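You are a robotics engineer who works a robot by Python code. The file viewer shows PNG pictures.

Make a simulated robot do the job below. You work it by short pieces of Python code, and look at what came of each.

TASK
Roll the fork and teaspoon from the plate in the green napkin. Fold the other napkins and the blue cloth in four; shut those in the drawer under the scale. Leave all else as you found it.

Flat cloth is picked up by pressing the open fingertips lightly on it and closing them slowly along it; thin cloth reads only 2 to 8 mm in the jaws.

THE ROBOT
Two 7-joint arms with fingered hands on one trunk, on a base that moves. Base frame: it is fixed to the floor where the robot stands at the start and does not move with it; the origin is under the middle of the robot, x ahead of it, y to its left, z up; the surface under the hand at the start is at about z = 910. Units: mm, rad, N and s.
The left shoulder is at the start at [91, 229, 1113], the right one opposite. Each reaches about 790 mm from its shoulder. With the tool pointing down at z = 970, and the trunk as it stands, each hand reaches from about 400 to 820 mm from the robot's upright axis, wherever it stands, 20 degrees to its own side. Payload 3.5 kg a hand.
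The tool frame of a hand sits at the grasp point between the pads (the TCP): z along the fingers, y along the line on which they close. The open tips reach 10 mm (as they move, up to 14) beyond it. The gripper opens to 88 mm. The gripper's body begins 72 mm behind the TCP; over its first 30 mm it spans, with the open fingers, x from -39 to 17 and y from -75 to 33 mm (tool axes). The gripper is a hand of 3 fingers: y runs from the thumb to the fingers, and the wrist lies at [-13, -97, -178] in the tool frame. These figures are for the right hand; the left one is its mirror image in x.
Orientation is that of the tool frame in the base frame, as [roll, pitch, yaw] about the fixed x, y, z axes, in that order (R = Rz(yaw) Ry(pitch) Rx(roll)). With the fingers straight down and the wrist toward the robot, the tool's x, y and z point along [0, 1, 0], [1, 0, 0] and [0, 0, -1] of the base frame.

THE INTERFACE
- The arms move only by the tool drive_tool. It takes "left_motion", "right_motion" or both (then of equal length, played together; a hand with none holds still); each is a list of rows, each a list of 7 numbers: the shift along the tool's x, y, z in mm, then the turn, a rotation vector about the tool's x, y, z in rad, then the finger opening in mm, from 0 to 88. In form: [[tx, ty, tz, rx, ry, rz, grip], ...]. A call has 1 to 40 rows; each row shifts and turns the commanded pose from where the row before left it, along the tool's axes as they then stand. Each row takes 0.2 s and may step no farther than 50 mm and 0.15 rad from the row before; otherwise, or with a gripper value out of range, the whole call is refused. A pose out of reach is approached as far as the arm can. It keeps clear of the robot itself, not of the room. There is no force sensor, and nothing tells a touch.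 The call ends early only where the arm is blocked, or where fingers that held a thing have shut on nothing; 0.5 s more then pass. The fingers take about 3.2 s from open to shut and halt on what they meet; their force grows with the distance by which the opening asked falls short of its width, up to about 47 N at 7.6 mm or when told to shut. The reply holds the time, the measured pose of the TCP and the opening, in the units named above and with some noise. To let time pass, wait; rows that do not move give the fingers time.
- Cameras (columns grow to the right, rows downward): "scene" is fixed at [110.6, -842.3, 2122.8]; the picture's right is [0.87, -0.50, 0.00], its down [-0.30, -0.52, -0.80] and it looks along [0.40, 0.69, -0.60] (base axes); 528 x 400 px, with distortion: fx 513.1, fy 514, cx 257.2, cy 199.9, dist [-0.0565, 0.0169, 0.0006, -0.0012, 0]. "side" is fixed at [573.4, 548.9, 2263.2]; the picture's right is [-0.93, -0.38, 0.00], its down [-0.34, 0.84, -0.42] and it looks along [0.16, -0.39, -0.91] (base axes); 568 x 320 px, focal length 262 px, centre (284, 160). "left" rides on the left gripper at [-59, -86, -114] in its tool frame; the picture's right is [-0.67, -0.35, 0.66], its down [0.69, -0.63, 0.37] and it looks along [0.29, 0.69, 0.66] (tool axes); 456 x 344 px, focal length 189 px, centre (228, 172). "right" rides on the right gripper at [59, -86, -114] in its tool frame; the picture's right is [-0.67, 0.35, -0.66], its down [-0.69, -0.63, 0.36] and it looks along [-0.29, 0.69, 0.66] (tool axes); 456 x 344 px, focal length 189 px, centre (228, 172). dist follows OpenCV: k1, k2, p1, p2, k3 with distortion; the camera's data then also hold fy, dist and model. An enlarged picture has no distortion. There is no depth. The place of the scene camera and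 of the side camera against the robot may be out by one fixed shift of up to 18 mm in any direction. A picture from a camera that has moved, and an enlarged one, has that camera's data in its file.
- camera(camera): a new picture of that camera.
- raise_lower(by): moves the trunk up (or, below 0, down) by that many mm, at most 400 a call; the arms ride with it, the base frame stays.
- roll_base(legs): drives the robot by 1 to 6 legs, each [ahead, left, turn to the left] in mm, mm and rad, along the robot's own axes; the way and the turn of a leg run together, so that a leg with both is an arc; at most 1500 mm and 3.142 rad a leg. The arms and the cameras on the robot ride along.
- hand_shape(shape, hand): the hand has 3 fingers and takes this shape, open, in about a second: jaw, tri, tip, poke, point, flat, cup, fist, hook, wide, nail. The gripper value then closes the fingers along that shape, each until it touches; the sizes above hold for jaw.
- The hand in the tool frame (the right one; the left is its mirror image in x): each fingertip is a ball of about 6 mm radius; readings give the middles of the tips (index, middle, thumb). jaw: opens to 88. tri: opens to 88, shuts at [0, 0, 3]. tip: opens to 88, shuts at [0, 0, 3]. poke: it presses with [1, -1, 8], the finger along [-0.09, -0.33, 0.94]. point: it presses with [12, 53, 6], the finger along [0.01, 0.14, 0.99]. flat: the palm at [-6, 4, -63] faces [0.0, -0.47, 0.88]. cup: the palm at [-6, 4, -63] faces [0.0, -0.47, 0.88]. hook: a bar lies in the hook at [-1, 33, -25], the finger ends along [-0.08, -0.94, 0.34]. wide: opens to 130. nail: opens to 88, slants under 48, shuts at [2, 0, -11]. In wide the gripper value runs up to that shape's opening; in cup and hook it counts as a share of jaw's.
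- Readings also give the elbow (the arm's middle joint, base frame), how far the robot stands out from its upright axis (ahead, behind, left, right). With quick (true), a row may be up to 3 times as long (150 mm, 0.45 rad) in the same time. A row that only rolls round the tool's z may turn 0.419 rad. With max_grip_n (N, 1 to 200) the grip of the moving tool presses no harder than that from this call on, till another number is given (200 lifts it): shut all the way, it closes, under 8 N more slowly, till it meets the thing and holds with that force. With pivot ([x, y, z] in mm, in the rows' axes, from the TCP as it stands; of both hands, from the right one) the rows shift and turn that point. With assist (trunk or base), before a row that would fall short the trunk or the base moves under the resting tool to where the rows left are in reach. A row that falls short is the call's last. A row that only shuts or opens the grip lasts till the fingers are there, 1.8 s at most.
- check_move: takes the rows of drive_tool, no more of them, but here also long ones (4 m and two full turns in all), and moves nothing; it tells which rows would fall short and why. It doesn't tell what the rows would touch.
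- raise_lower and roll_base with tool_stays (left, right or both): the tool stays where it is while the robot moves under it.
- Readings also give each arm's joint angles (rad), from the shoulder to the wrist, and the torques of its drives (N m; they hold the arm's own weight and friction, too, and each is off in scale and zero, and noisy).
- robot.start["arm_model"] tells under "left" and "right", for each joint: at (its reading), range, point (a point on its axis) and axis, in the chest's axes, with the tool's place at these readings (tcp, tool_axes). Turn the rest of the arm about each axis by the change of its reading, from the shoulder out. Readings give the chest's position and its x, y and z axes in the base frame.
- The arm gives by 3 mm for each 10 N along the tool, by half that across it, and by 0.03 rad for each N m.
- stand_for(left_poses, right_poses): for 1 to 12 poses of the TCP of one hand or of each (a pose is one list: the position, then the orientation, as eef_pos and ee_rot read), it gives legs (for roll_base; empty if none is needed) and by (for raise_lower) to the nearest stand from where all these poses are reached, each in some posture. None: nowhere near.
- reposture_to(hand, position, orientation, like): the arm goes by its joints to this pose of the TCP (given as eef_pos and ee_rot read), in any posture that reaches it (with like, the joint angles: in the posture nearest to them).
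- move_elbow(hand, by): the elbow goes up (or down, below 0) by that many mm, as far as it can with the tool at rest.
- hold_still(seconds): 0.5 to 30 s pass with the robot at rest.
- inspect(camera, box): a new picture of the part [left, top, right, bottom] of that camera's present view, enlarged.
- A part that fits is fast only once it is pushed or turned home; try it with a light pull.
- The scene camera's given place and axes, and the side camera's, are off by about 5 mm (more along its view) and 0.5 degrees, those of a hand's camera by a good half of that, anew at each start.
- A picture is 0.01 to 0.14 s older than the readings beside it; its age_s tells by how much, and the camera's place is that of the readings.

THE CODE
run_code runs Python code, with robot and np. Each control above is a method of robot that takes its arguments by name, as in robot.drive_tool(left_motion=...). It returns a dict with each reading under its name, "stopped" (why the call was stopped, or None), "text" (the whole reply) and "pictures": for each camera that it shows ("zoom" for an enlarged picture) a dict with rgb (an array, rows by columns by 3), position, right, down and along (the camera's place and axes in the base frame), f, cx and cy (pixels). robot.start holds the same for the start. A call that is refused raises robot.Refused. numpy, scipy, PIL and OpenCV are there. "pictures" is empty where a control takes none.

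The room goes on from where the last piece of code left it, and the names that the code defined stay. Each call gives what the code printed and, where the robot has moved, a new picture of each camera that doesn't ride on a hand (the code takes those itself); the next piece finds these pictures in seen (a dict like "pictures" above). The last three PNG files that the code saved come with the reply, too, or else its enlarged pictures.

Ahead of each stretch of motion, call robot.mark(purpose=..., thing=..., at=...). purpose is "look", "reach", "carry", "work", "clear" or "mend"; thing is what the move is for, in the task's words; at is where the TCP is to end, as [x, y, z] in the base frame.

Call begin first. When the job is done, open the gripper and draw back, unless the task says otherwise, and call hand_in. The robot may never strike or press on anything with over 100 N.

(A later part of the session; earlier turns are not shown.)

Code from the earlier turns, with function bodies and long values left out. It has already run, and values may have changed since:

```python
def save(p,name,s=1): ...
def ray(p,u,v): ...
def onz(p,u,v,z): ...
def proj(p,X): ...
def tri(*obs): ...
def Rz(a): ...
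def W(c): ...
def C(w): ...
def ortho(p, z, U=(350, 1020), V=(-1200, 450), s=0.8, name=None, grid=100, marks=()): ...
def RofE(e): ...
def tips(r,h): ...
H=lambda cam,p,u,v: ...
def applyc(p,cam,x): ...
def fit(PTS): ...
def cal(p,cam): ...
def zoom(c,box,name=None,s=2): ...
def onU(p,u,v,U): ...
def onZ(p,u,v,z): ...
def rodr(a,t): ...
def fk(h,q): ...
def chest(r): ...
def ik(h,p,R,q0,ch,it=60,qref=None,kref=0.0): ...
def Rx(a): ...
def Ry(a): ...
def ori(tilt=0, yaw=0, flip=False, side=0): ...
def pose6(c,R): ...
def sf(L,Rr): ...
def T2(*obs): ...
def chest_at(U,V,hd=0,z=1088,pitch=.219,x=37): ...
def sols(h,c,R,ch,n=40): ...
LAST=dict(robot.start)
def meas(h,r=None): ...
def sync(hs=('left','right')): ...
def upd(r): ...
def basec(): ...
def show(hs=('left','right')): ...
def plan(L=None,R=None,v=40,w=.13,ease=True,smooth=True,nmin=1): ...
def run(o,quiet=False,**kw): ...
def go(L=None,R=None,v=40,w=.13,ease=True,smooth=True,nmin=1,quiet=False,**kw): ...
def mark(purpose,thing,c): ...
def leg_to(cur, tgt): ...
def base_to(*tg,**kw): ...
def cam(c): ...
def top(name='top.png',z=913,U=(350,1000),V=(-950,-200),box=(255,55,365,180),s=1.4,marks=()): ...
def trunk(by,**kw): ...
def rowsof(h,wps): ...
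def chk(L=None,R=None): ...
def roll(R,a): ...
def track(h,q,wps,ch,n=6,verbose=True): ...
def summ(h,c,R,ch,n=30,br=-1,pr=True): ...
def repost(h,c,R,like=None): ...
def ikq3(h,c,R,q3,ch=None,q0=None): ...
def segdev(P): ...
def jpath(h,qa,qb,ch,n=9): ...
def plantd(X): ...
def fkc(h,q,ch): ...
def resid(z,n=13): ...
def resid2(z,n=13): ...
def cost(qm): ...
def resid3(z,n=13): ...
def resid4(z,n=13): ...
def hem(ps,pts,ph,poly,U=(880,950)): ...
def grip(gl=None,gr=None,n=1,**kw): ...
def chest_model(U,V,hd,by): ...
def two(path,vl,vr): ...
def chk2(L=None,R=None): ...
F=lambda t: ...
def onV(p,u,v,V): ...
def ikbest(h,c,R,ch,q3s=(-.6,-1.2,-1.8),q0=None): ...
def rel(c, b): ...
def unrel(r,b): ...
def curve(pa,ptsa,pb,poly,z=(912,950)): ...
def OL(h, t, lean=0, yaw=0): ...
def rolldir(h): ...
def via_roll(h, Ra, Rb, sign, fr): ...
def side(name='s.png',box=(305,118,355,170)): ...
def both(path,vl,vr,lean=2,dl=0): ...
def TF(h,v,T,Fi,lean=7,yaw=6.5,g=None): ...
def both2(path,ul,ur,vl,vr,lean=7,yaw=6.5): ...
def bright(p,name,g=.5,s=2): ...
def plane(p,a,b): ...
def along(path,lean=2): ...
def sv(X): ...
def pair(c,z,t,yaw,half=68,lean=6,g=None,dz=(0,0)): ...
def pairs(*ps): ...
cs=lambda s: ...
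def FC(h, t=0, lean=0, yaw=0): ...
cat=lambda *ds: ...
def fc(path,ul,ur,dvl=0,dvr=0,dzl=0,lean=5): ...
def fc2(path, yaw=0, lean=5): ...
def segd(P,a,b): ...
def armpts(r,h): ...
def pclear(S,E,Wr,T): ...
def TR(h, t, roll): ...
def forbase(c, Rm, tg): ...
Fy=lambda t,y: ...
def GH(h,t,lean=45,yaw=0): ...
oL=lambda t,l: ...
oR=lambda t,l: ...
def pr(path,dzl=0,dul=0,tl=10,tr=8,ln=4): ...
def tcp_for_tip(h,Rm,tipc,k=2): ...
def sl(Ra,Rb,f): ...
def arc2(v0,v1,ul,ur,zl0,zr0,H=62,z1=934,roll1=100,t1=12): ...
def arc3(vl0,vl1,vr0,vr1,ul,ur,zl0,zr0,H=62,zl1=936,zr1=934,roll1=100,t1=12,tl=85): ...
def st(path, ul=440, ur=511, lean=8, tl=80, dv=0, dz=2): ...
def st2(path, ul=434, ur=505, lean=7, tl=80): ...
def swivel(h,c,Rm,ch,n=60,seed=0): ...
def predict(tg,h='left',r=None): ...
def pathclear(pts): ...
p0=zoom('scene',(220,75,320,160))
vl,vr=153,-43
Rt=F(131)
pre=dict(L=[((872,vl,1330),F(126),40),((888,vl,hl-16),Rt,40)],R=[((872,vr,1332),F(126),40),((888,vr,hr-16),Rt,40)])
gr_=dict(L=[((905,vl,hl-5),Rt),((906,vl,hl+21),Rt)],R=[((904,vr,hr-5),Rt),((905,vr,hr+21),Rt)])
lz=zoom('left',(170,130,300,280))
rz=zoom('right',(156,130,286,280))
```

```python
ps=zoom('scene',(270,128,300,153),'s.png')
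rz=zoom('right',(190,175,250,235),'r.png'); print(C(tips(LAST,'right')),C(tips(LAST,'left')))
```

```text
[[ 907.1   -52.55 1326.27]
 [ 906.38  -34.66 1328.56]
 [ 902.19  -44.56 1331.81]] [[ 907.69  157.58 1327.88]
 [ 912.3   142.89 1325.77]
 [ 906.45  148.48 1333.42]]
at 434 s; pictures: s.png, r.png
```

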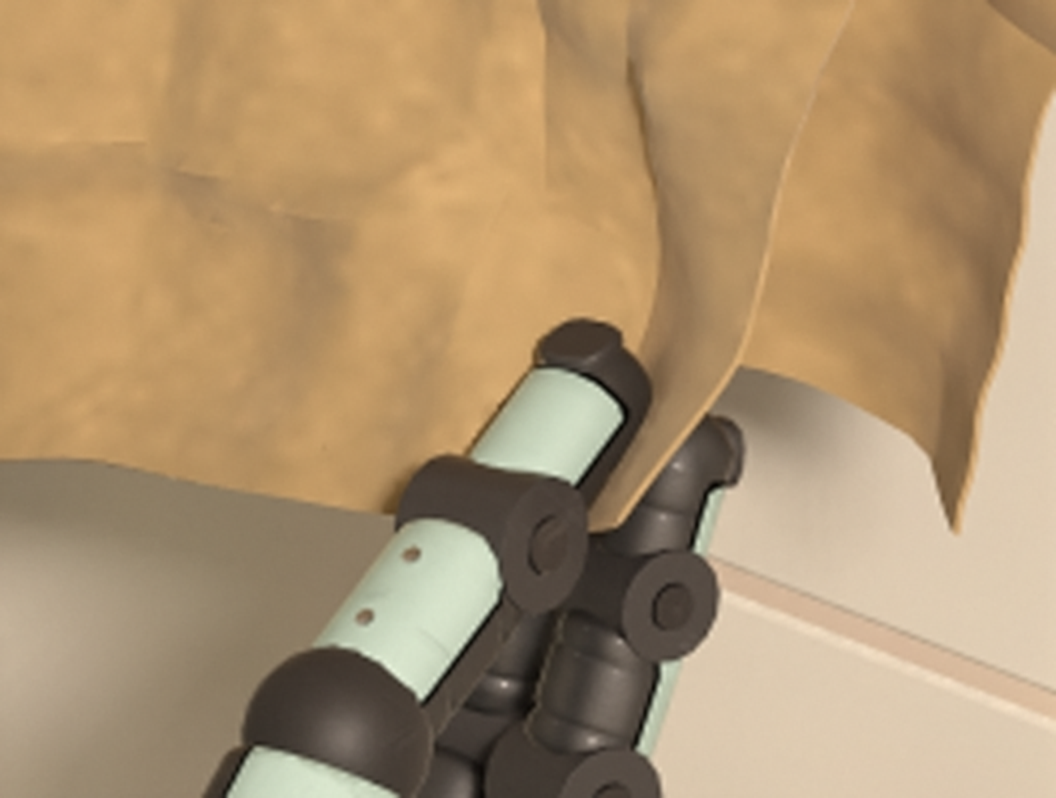

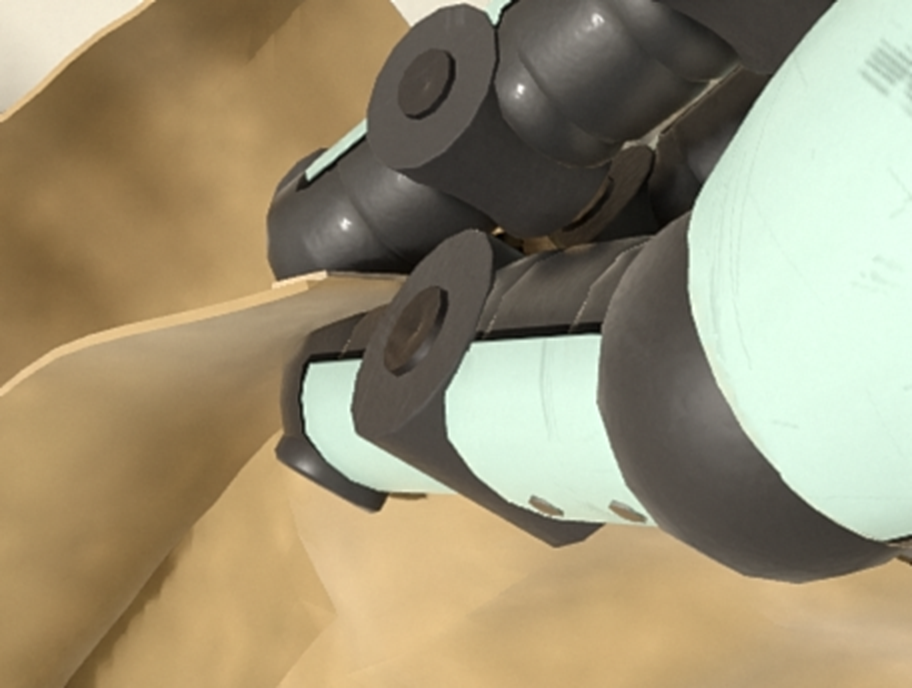

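```python
def pu(path): return dict(L=[((u,v+98,z),F(t)) for u,v,z,t in path],R=[((u,v-98,z),F(t)) for u,v,z,t in path])
off=pu([(860,52,1352,124),(800,5,1395,112),(735,-60,1420,100)])
q_=LAST['left_joint angles']; ch=chest(LAST)
for wp in off['L']:
    q_,_,_=track('left',q_,[wp],ch); x_,Rx_,P_,Ax_=fk('left',q_); P_=C(P_@ch[1].T+ch[0]); print('      clear',pclear(P_[1],P_[3],P_[5],np.array(wp[0],float)))
track('right',LAST['right_joint angles'],off['R'],ch)
print(chk2(**off))
```

```text
left [ 860  150 1352] [ 1.86  0.66 -1.35  1.11  0.69 -1.02 -1.51] err 0 0.00 elb [ 451.  332. 1291.] wr [ 658.  137. 1333.]
      clear 63
   left [ 800  103 1395] [ 2.02  0.64 -1.27  1.19  1.16 -1.36 -1.6 ] err 0 0.00 elb [ 437.  313. 1337.] wr [ 599.   90. 1418.]
      clear 96
   left [ 735   38 1420] [ 2.19  0.5  -1.21  1.09  1.54 -1.68 -1.56] err 0 0.00 elb [ 418.  259. 1375.] wr [ 543.   25. 1485.]
      clear 106
   right [ 860  -46 1352] [ 1.8   0.63 -1.21  1.1   0.65 -1.05 -1.58] err 0 0.00 elb [ 456. -229. 1274.] wr [ 658.  -33. 1333.]
   right [ 800  -93 1395] [ 1.88  0.86 -1.13  1.36  1.15 -1.35 -1.72] err 0 0.00 elb [ 428. -287. 1315.] wr [ 599.  -80. 1418.]
   right [ 735 -158 1420] [ 1.96  1.09 -1.07  1.5   1.6  -1.61 -1.79] err 0 0.00 elb [ 385. -340. 1343.] wr [ 543. -145. 1485.]
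True
at 434 s; pictures: scene, side
```

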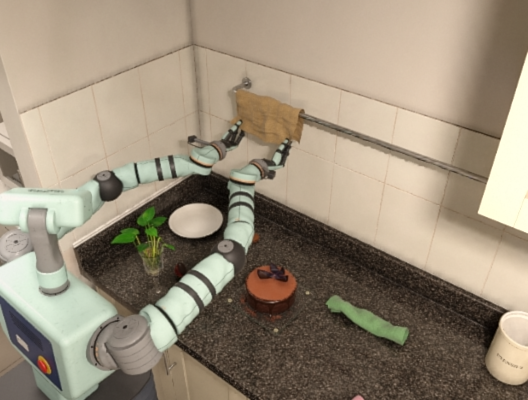

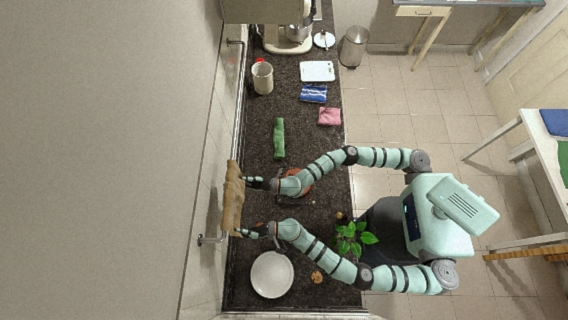

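```python
off=pu([(860,52,1350,124),(800,22,1372,113),(735,-20,1380,100)])
mark('carry','tan napkin',(380,-274,1110))
go(**off,v=18)
print(pclear(*armpts(LAST,'left')))
TB=(-93,-372,0); print(pathclear([basec(),TB]))
ps=zoom('scene',(170,70,340,230),'s.png')
```

```text
t 437.6 stopped None base [102.4   50.44   0.  ] chest [ 105.45   50.55 1188.2 ] pitch 0.101
  left [ 732.91   76.56 1381.4 ] off [-2.09 -1.44  1.4 ] ang 0.004 g 0.0 q [ 2.12  0.66 -1.26  1.35  1.53 -1.67 -1.44] elb [ 420.  314. 1365.]
  right [ 733.81 -119.59 1380.6 ] off [-1.19 -1.59  0.6 ] ang 0.002 g 0.0 q [ 1.93  1.04 -1.1   1.6   1.53 -1.62 -1.64] elb [ 395. -328. 1334.]
120
[ 89 264]
at 438 s; pictures: scene, side, s.png
```

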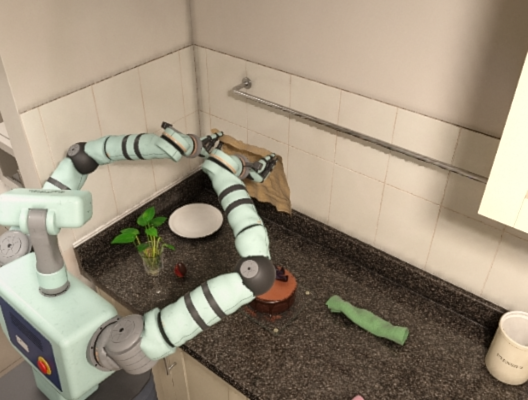

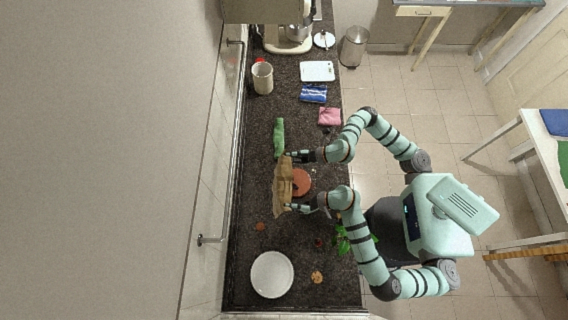

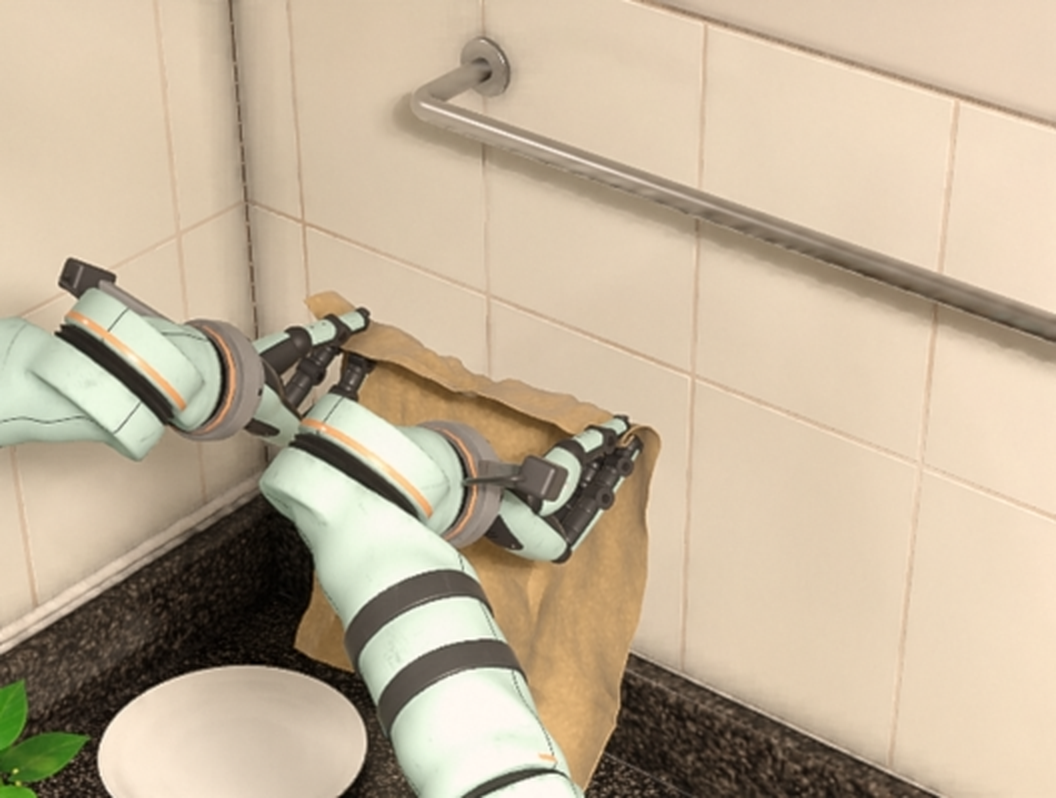

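```python
base_to(TB)
vc=-372
dn=pu([(440,-410,1270,85),(345,vc,1165,68),(335,vc,1112,62),(368,vc,1100,60),(455,vc,1020,55),(420,vc,1005,55),(385,vc,965,55),(372,vc,932,50)])
print(chk2(**dn))
for h,k in (('left','L'),('right','R')): print(track(h,LAST[h+'_joint angles'],dn[k],chest(LAST))[1:])
ps=zoom('scene',(270,230,440,400),'s.png')
l=cam('left'); r=cam('right'); save(np.hstack([l['rgb'],r['rgb']]),'h.png',2)
```

```text
t 444.5 stopped None base [ -99.   -366.85   -0.01] chest [ -92.76 -369.57 1188.2 ] pitch 0.100
  left [ 535.27 -348.49 1380.8 ] off [0. 0. 0.] ang 0.000 g 0.0 q [ 2.12  0.66 -1.26  1.35  1.53 -1.66 -1.44] elb [ 224. -108. 1365.]
  right [ 533.94 -544.01 1380.8 ] off [0. 0. 0.] ang 0.000 g 0.0 q [ 1.93  1.04 -1.1   1.6   1.53 -1.62 -1.63] elb [ 194. -750. 1334.]
True
   left [ 440 -312 1270] [ 2.07  0.88 -1.32  1.87  1.83 -1.81 -1.11] err 0 0.00 elb [ 212.  -45. 1359.] wr [ 271. -325. 1382.]
   left [ 345 -274 1165] [ 2.01  1.03 -1.37  2.23  2.04 -1.77 -0.93] err 0 0.00 elb [ 198.   -1. 1347.] wr [ 216. -287. 1321.]
   left [ 335 -274 1112] [ 1.92  1.   -1.41  2.25  2.   -1.72 -0.92] err 0 0.00 elb [ 212.   -3. 1322.] wr [ 223. -287. 1281.]
   left [ 368 -274 1100] [ 1.85  0.97 -1.4   2.12  1.98 -1.71 -1.04] err 0 0.00 elb [ 220.   -4. 1304.] wr [ 262. -287. 1273.]
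   left [ 455 -274 1020] [ 1.64  0.82 -1.41  1.73  1.84 -1.61 -1.36] err 0 0.00 elb [ 247.  -27. 1236.] wr [ 365. -287. 1201.]
   left [ 420 -274 1005] [ 1.62  0.85 -1.43  1.88  1.8  -1.6  -1.24] err 0 0.00 elb [ 243.  -17. 1234.] wr [ 330. -287. 1186.]
   left [ 385 -274  965] [ 1.56  0.85 -1.48  2.    1.67 -1.58 -1.11] err 0 0.00 elb [ 242.  -12. 1214.] wr [ 295. -287. 1147.]
   left [ 372 -274  932] [ 1.5   0.82 -1.5   1.97  1.69 -1.55 -1.15] err 0 0.00 elb [ 244.  -15. 1196.] wr [ 298. -287. 1121.]
(np.float64(0.1614767422083909), np.float64(0.262140275141034))
   right [ 440 -508 1270] [ 1.94  1.1  -1.21  1.98  1.82 -1.81 -1.24] err 0 0.00 elb [ 186. -765. 1333.] wr [ 271. -495. 1382.]
   right [ 345 -470 1165] [ 1.97  1.02 -1.33  2.22  2.05 -1.82 -0.92] err 0 0.00 elb [ 199. -744. 1336.] wr [ 216. -457. 1322.]
   right [ 335 -470 1112] [ 1.88  0.98 -1.36  2.24  2.01 -1.77 -0.91] err 0 0.00 elb [ 212. -743. 1311.] wr [ 223. -457. 1281.]
   right [ 368 -470 1100] [ 1.81  0.96 -1.35  2.11  1.99 -1.76 -1.04] err 0 0.00 elb [ 219. -741. 1293.] wr [ 262. -457. 1273.]
   right [ 455 -470 1020] [ 1.6   0.8  -1.35  1.72  1.84 -1.66 -1.36] err 0 0.00 elb [ 244. -717. 1224.] wr [ 365. -457. 1201.]
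   right [ 420 -470 1005] [ 1.58  0.83 -1.38  1.87  1.8  -1.65 -1.24] err 0 0.00 elb [ 240. -728. 1222.] wr [ 330. -457. 1186.]
   right [ 385 -470  965] [ 1.52  0.83 -1.43  2.    1.68 -1.63 -1.12] err 0 0.00 elb [ 238. -734. 1201.] wr [ 295. -457. 1147.]
   right [ 372 -470  932] [ 1.46  0.81 -1.45  1.96  1.69 -1.6  -1.16] err 0 0.00 elb [ 238. -731. 1183.] wr [ 298. -457. 1121.]
(np.float64(0.1594882118533496), np.float64(0.27091920773788924))
at 446 s; pictures: scene, side, s.png, h.png
```

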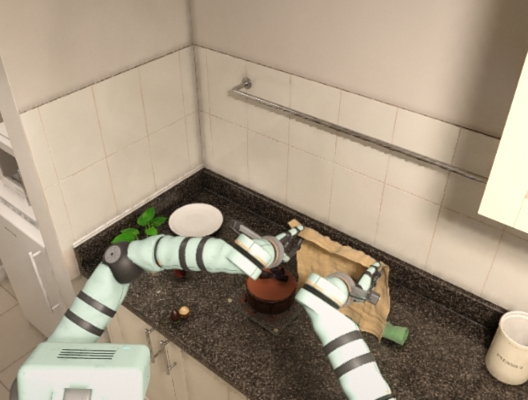

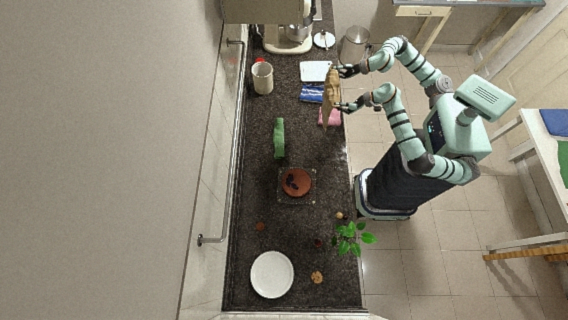

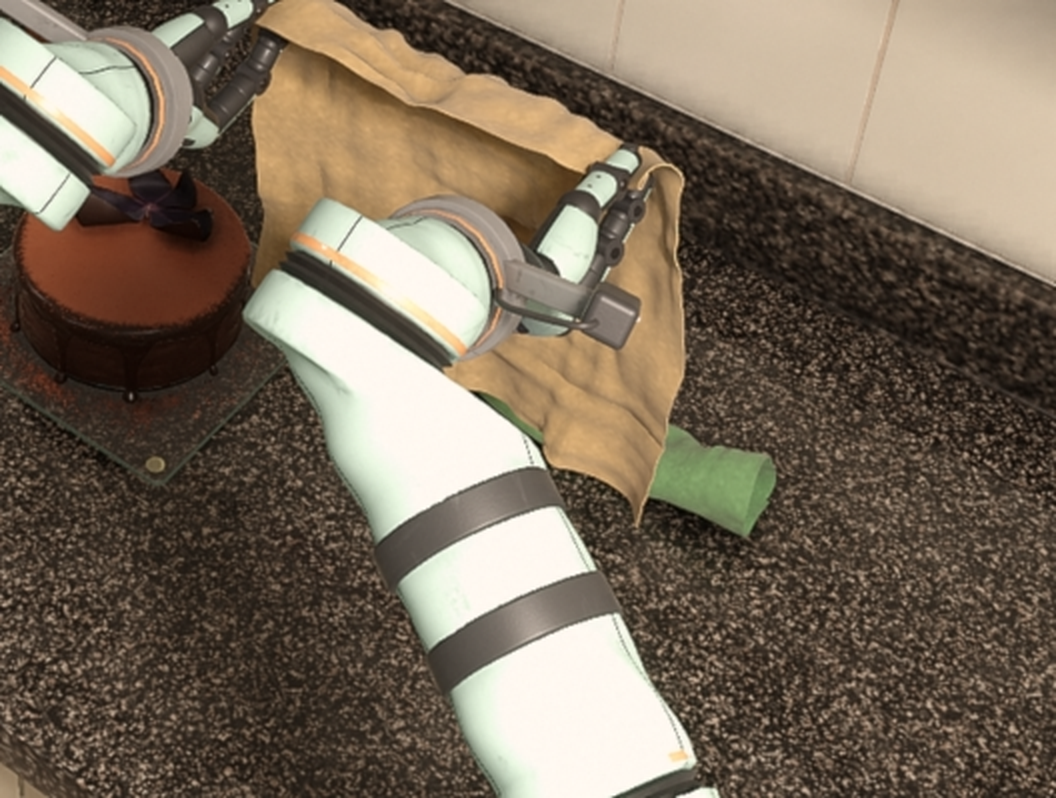

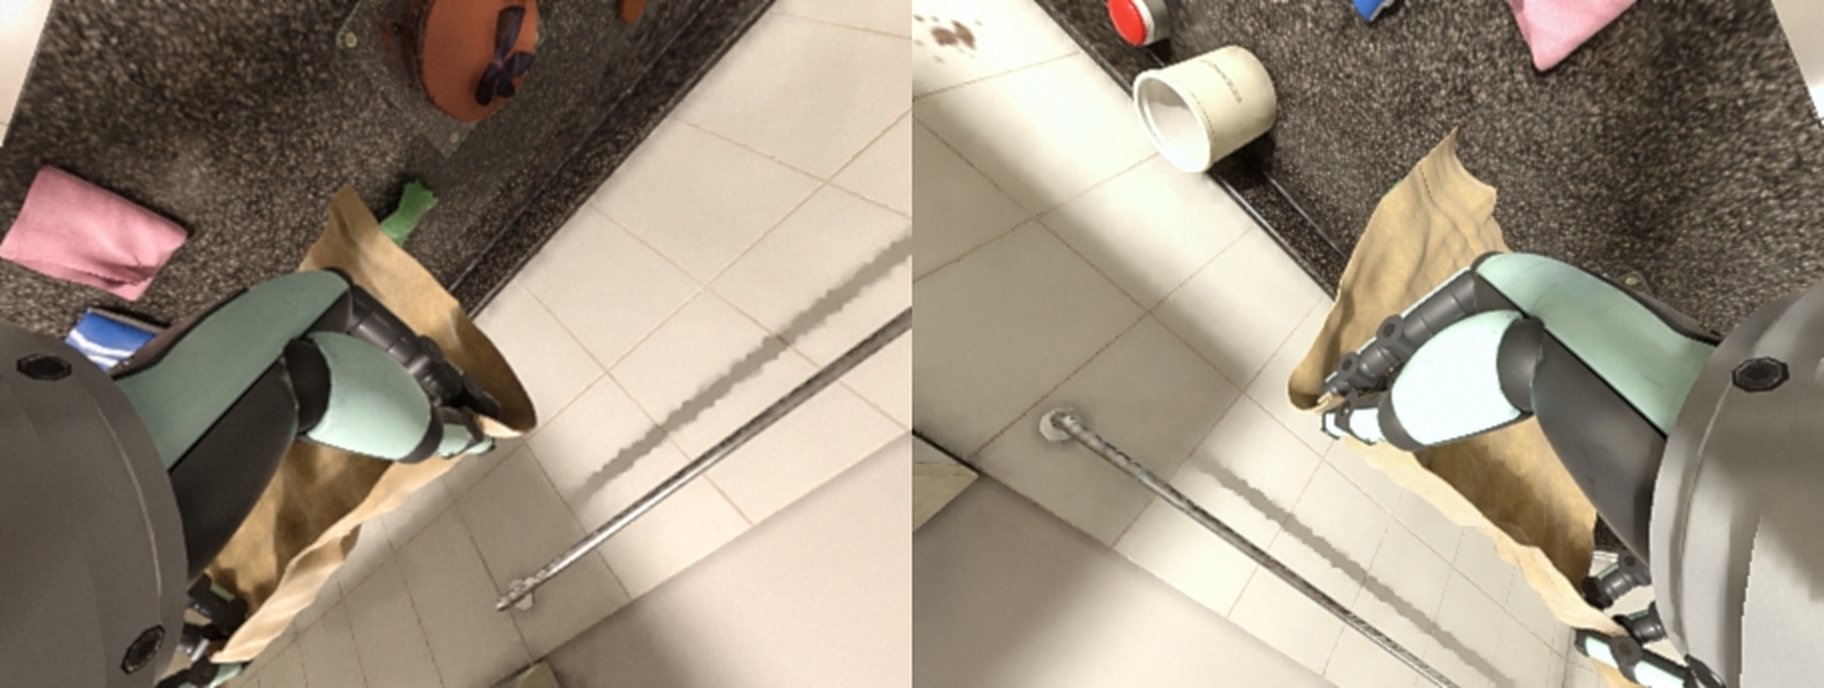

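```python
print(T2((r,(1456-912)/2,127/2),(ps,637,528)))
sd=zoom('side',(300,55,370,135),'s.png')
for U_ in (550,560,570): print(onU(l,348/2,183/2,U_))
```

```text
(array([ 535.17, -584.52, 1170.27]), [1.9, 1.9])
[ 550.   -343.52 1161.35]
[ 560.   -347.32 1141.51]
[ 570.   -351.11 1121.67]
at 446 s; pictures: s.png
```

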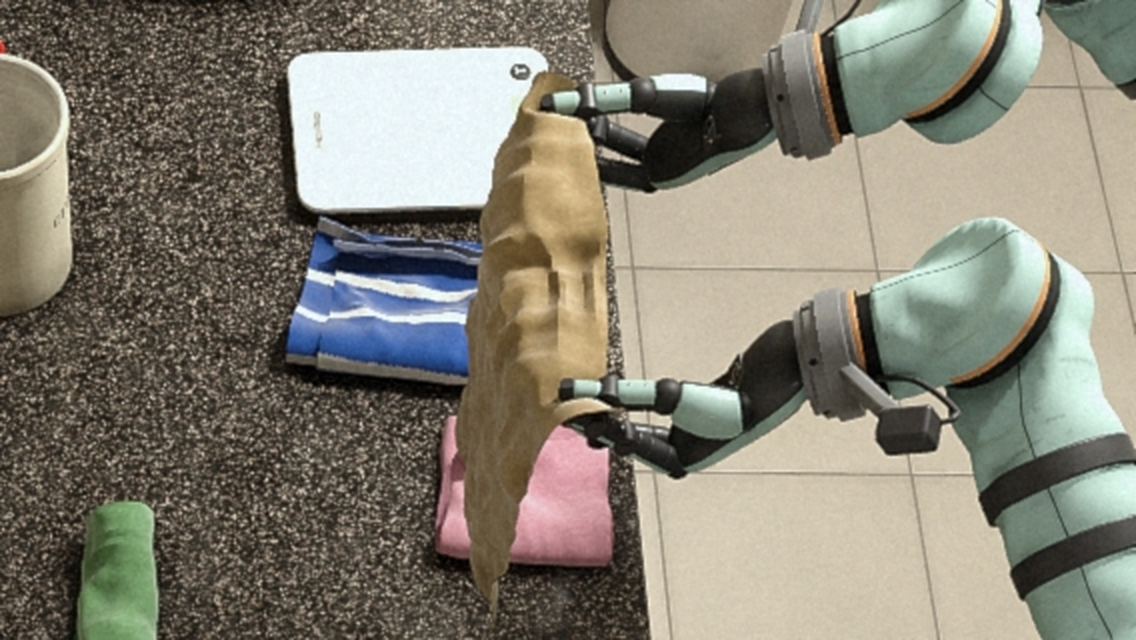

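```python
print(T2((l,348/2,183/2),(sd,493,612)))
vc=-358
dn=pu([(445,-405,1275,85),(352,vc,1170,68),(342,vc,1118,62),(358,vc,1101,60)])
mark('work','tan napkin',(455,vc+98,1020))
go(**dn,v=34)
l=cam('left'); r=cam('right'); save(np.hstack([l['rgb'],r['rgb']]),'h.png',2)
ps=zoom('scene',(220,300,380,400),'s.png')
```

```text
(array([ 545.08, -343.76, 1175.78]), [3.5, 3.5])
t 449.6 stopped None base [ -98.97 -366.75   -0.01] chest [ -92.56 -367.93 1188.  ] pitch 0.101
  left [ 360.22 -258.5  1099.7 ] off [ 2.22  1.5  -1.3 ] ang 0.004 g 0.0 q [ 1.86  1.02 -1.4   2.18  1.98 -1.71 -1.02] elb [ 211.   11. 1308.]
  right [ 359.51 -455.21 1100.3 ] off [ 1.51  0.79 -0.7 ] ang 0.003 g 0.0 q [ 1.84  0.93 -1.37  2.13  2.   -1.76 -0.98] elb [ 222. -729. 1301.]
at 451 s; pictures: scene, side, h.png, s.png
```

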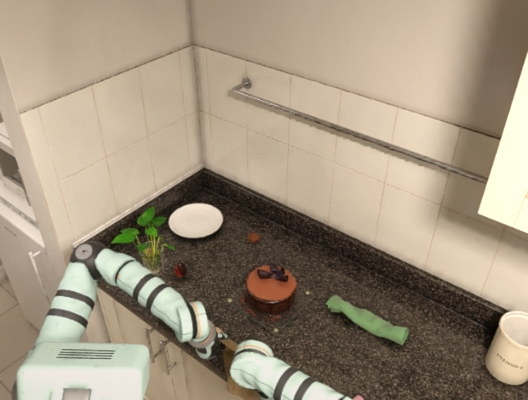

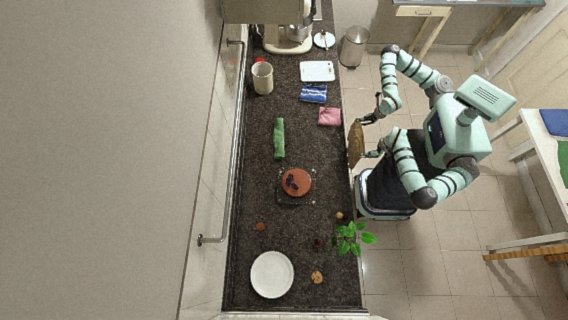

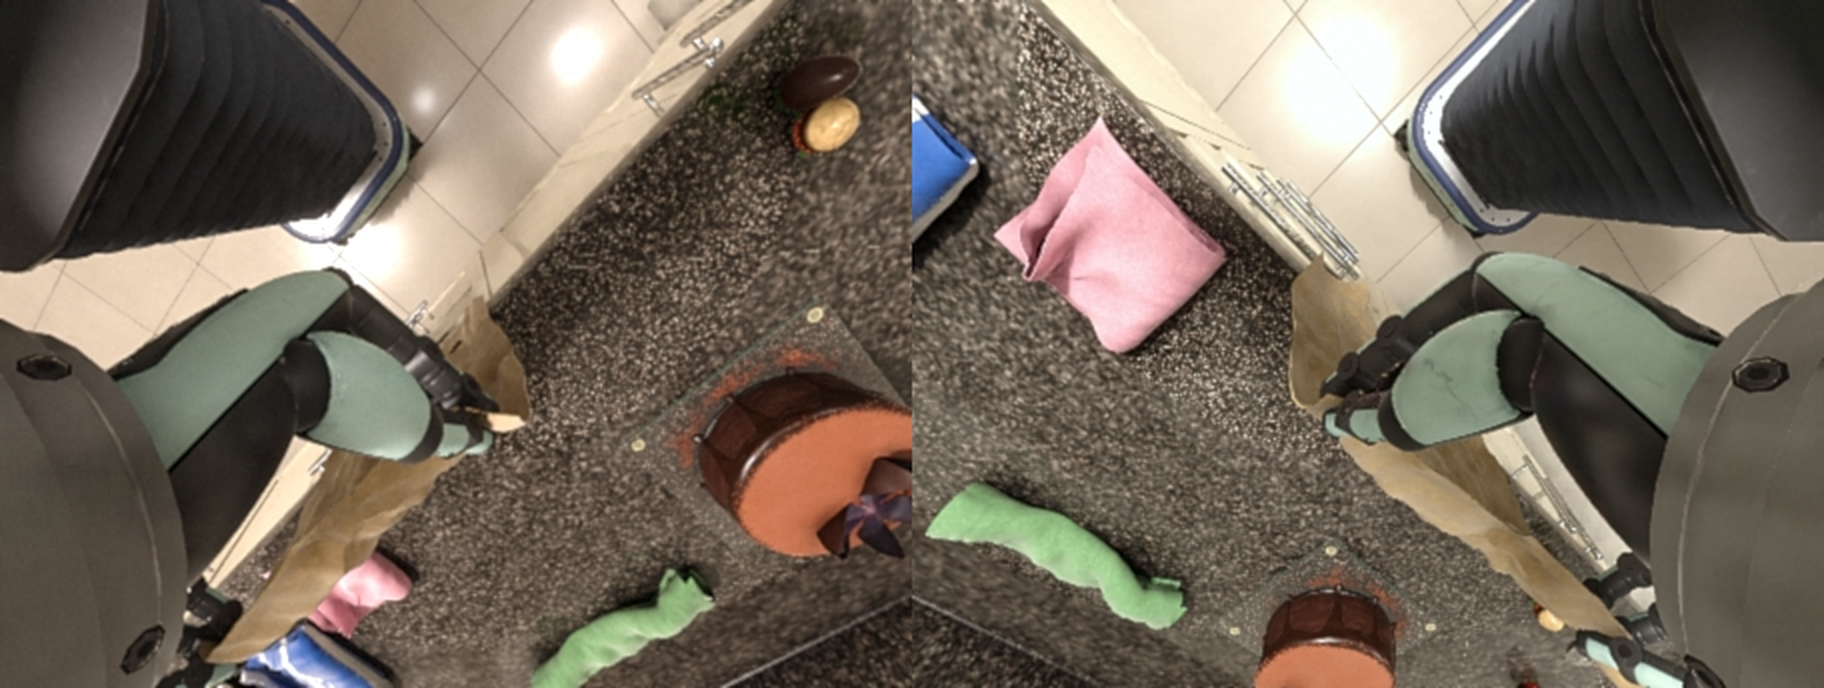

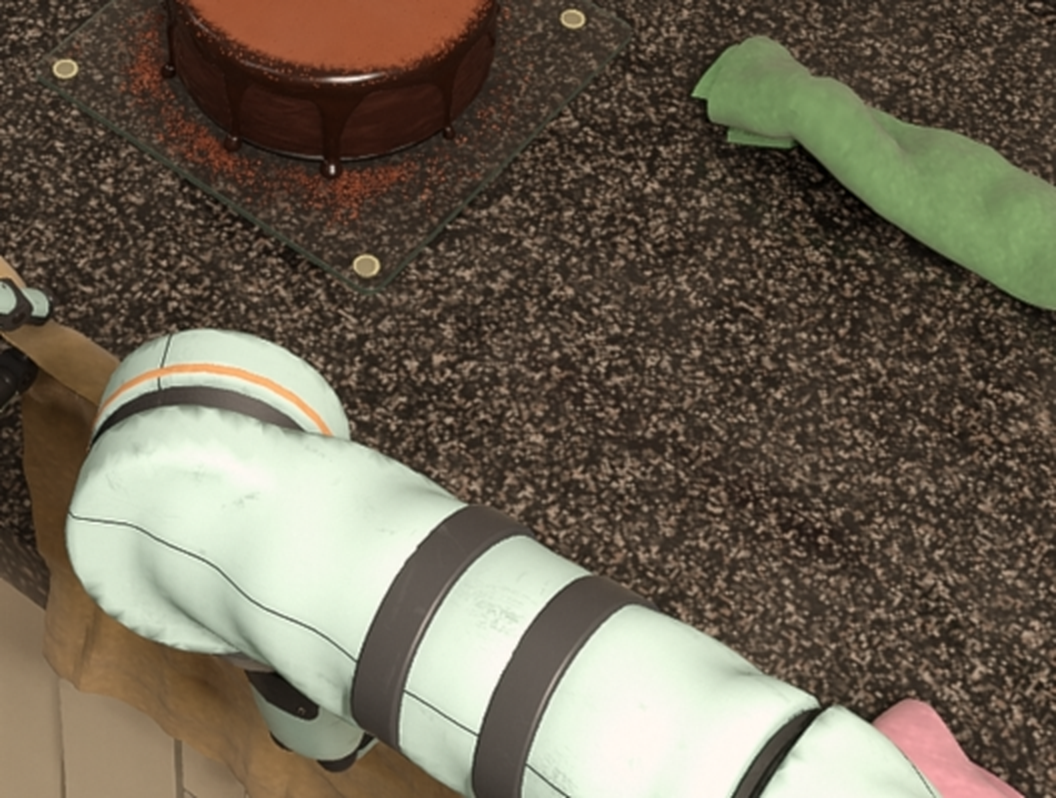

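```python
lz=zoom('left',(205,120,285,200)); rz=zoom('right',(170,105,250,185)); save(np.hstack([lz['rgb'],rz['rgb']]),'h.png',2)
sd=zoom('side',(330,110,385,180),'s.png')
print(T2((l,480/2,295/2),(ps,45,662)))
```

```text
(array([ 369.9 , -256.77,  870.37]), [4.3, 4.3])
at 451 s; pictures: h.png, s.png
```

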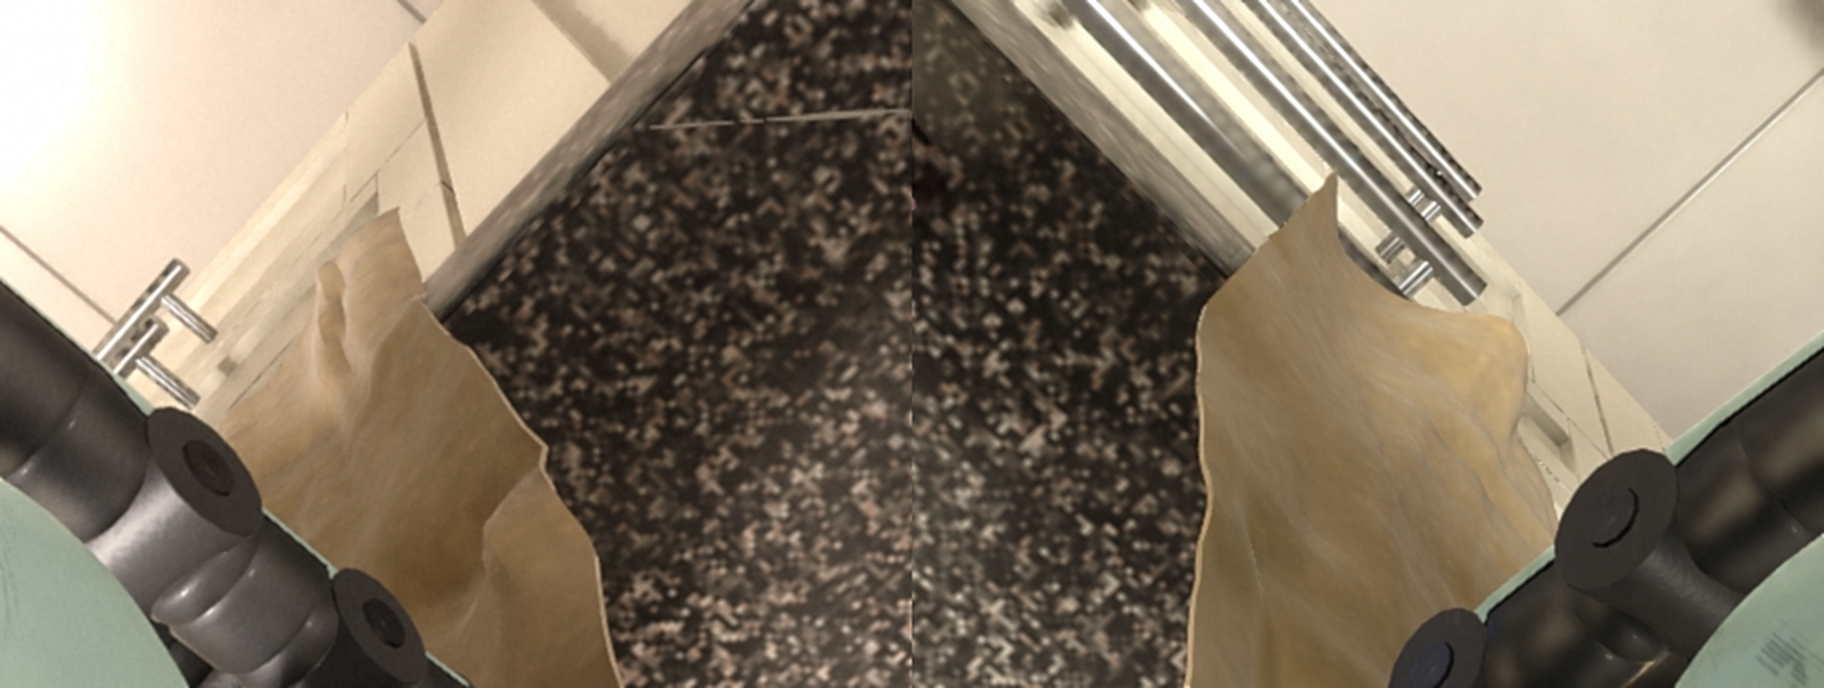

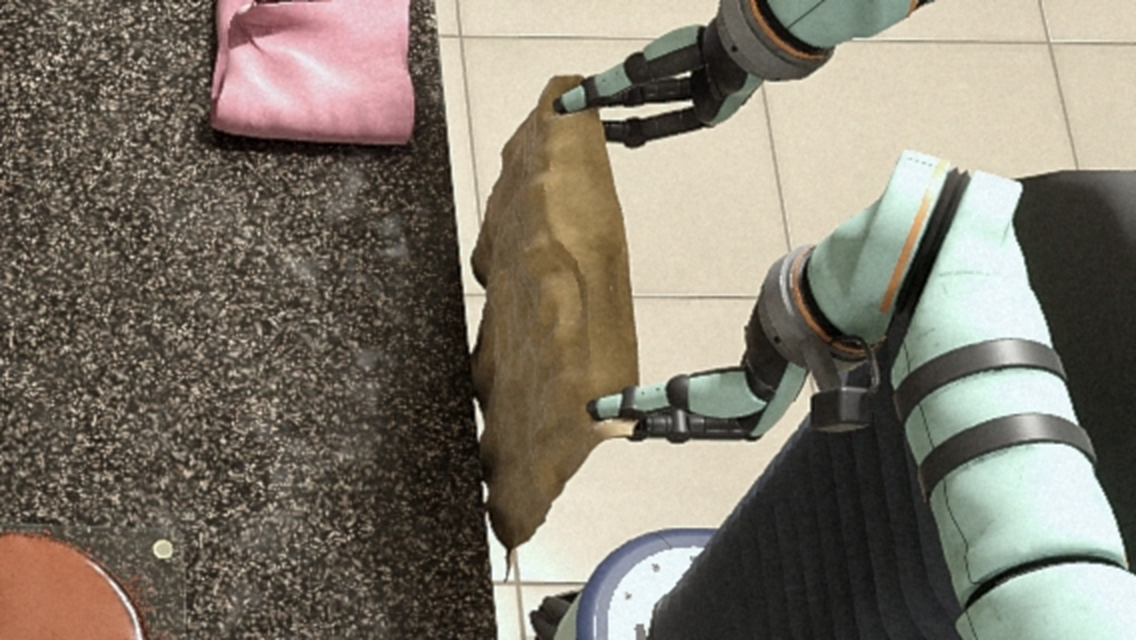

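```python
print(T2((lz,399,208),(sd,507,583)),T2((lz,399,208),(ps,45,662)),T2((ps,45,662),(sd,507,583)))
for z in (865,875,885): print(onZ(rz,(1334-912)/2,172/2,z))
```

```text
(array([ 366.27, -254.45,  872.52]), [1.2, 1.2]) (array([ 366.65, -255.61,  869.75]), [0.8, 0.8]) (array([ 365.44, -254.9 ,  869.55]), [0.6, 0.6])
[ 360.97 -497.86  865.  ]
[ 359.44 -498.24  875.  ]
[ 357.91 -498.61  885.  ]
at 451 s; pictures: none, as the robot has not moved
```

```python
dn=pu([(378,vc,1107,60),(402,vc,1102,58),(476,vc,1025,55)])
go(**dn,v=20)
l=cam('left'); r=cam('right'); save(np.hstack([l['rgb'],r['rgb']]),'h.png',2)
p=top('top.png',z=913,U=(300,620),V=(-650,-150),s=2,box=(300,100,375,180))
```

```text
t 453.8 stopped None base [ -98.97 -366.75   -0.01] chest [ -92.34 -367.91 1188.1 ] pitch 0.101
  left [ 477.64 -259.18 1024.5 ] off [ 1.64  0.82 -0.5 ] ang 0.002 g 0.0 q [ 1.63  0.83 -1.39  1.66  1.86 -1.61 -1.44] elb [ 246.  -21. 1235.]
  right [ 477.27 -455.28 1024.2 ] off [ 1.27  0.72 -0.8 ] ang 0.008 g 0.0 q [ 1.62  0.74 -1.35  1.61  1.84 -1.66 -1.41] elb [ 250. -698. 1226.]
at 455 s; pictures: scene, side, h.png, top.png
```

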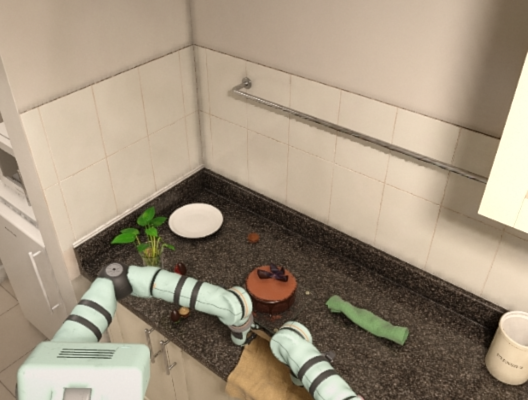

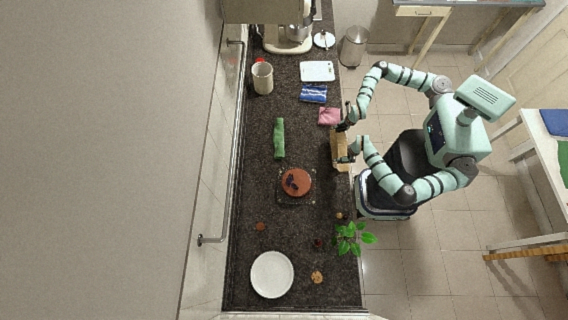

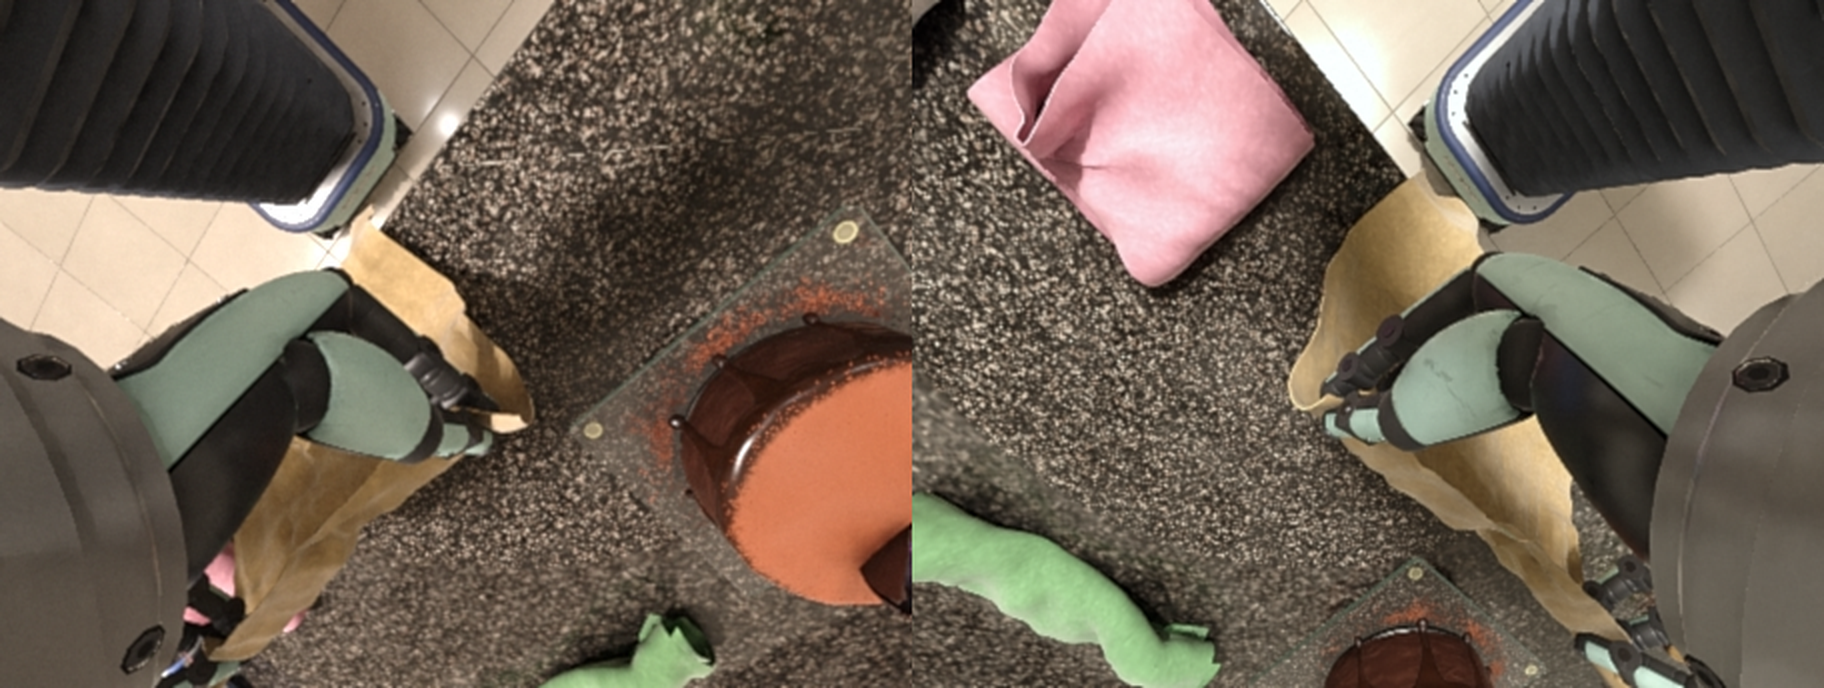

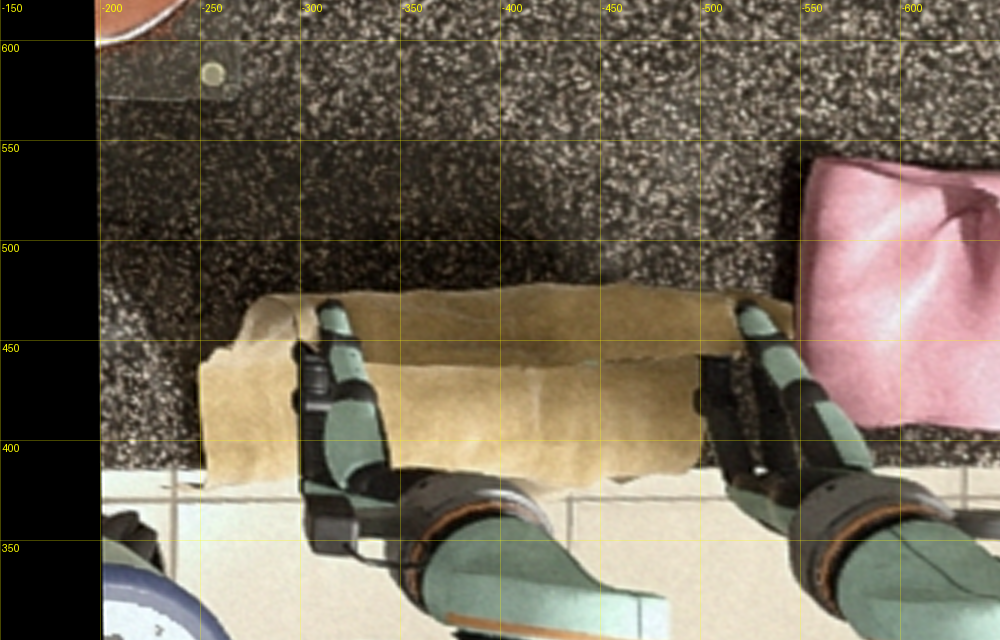

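```python
ps=zoom('scene',(210,330,310,400),'s.png')
sd=zoom('side',(330,150,365,180),'s2.png')
lz=zoom('left',(150,85,240,165)); rz=zoom('right',(200,65,290,145)); save(np.hstack([lz['rgb'],rz['rgb']]),'h.png',2)
```

```text
at 455 s; pictures: s.png, s2.png, h.png
```

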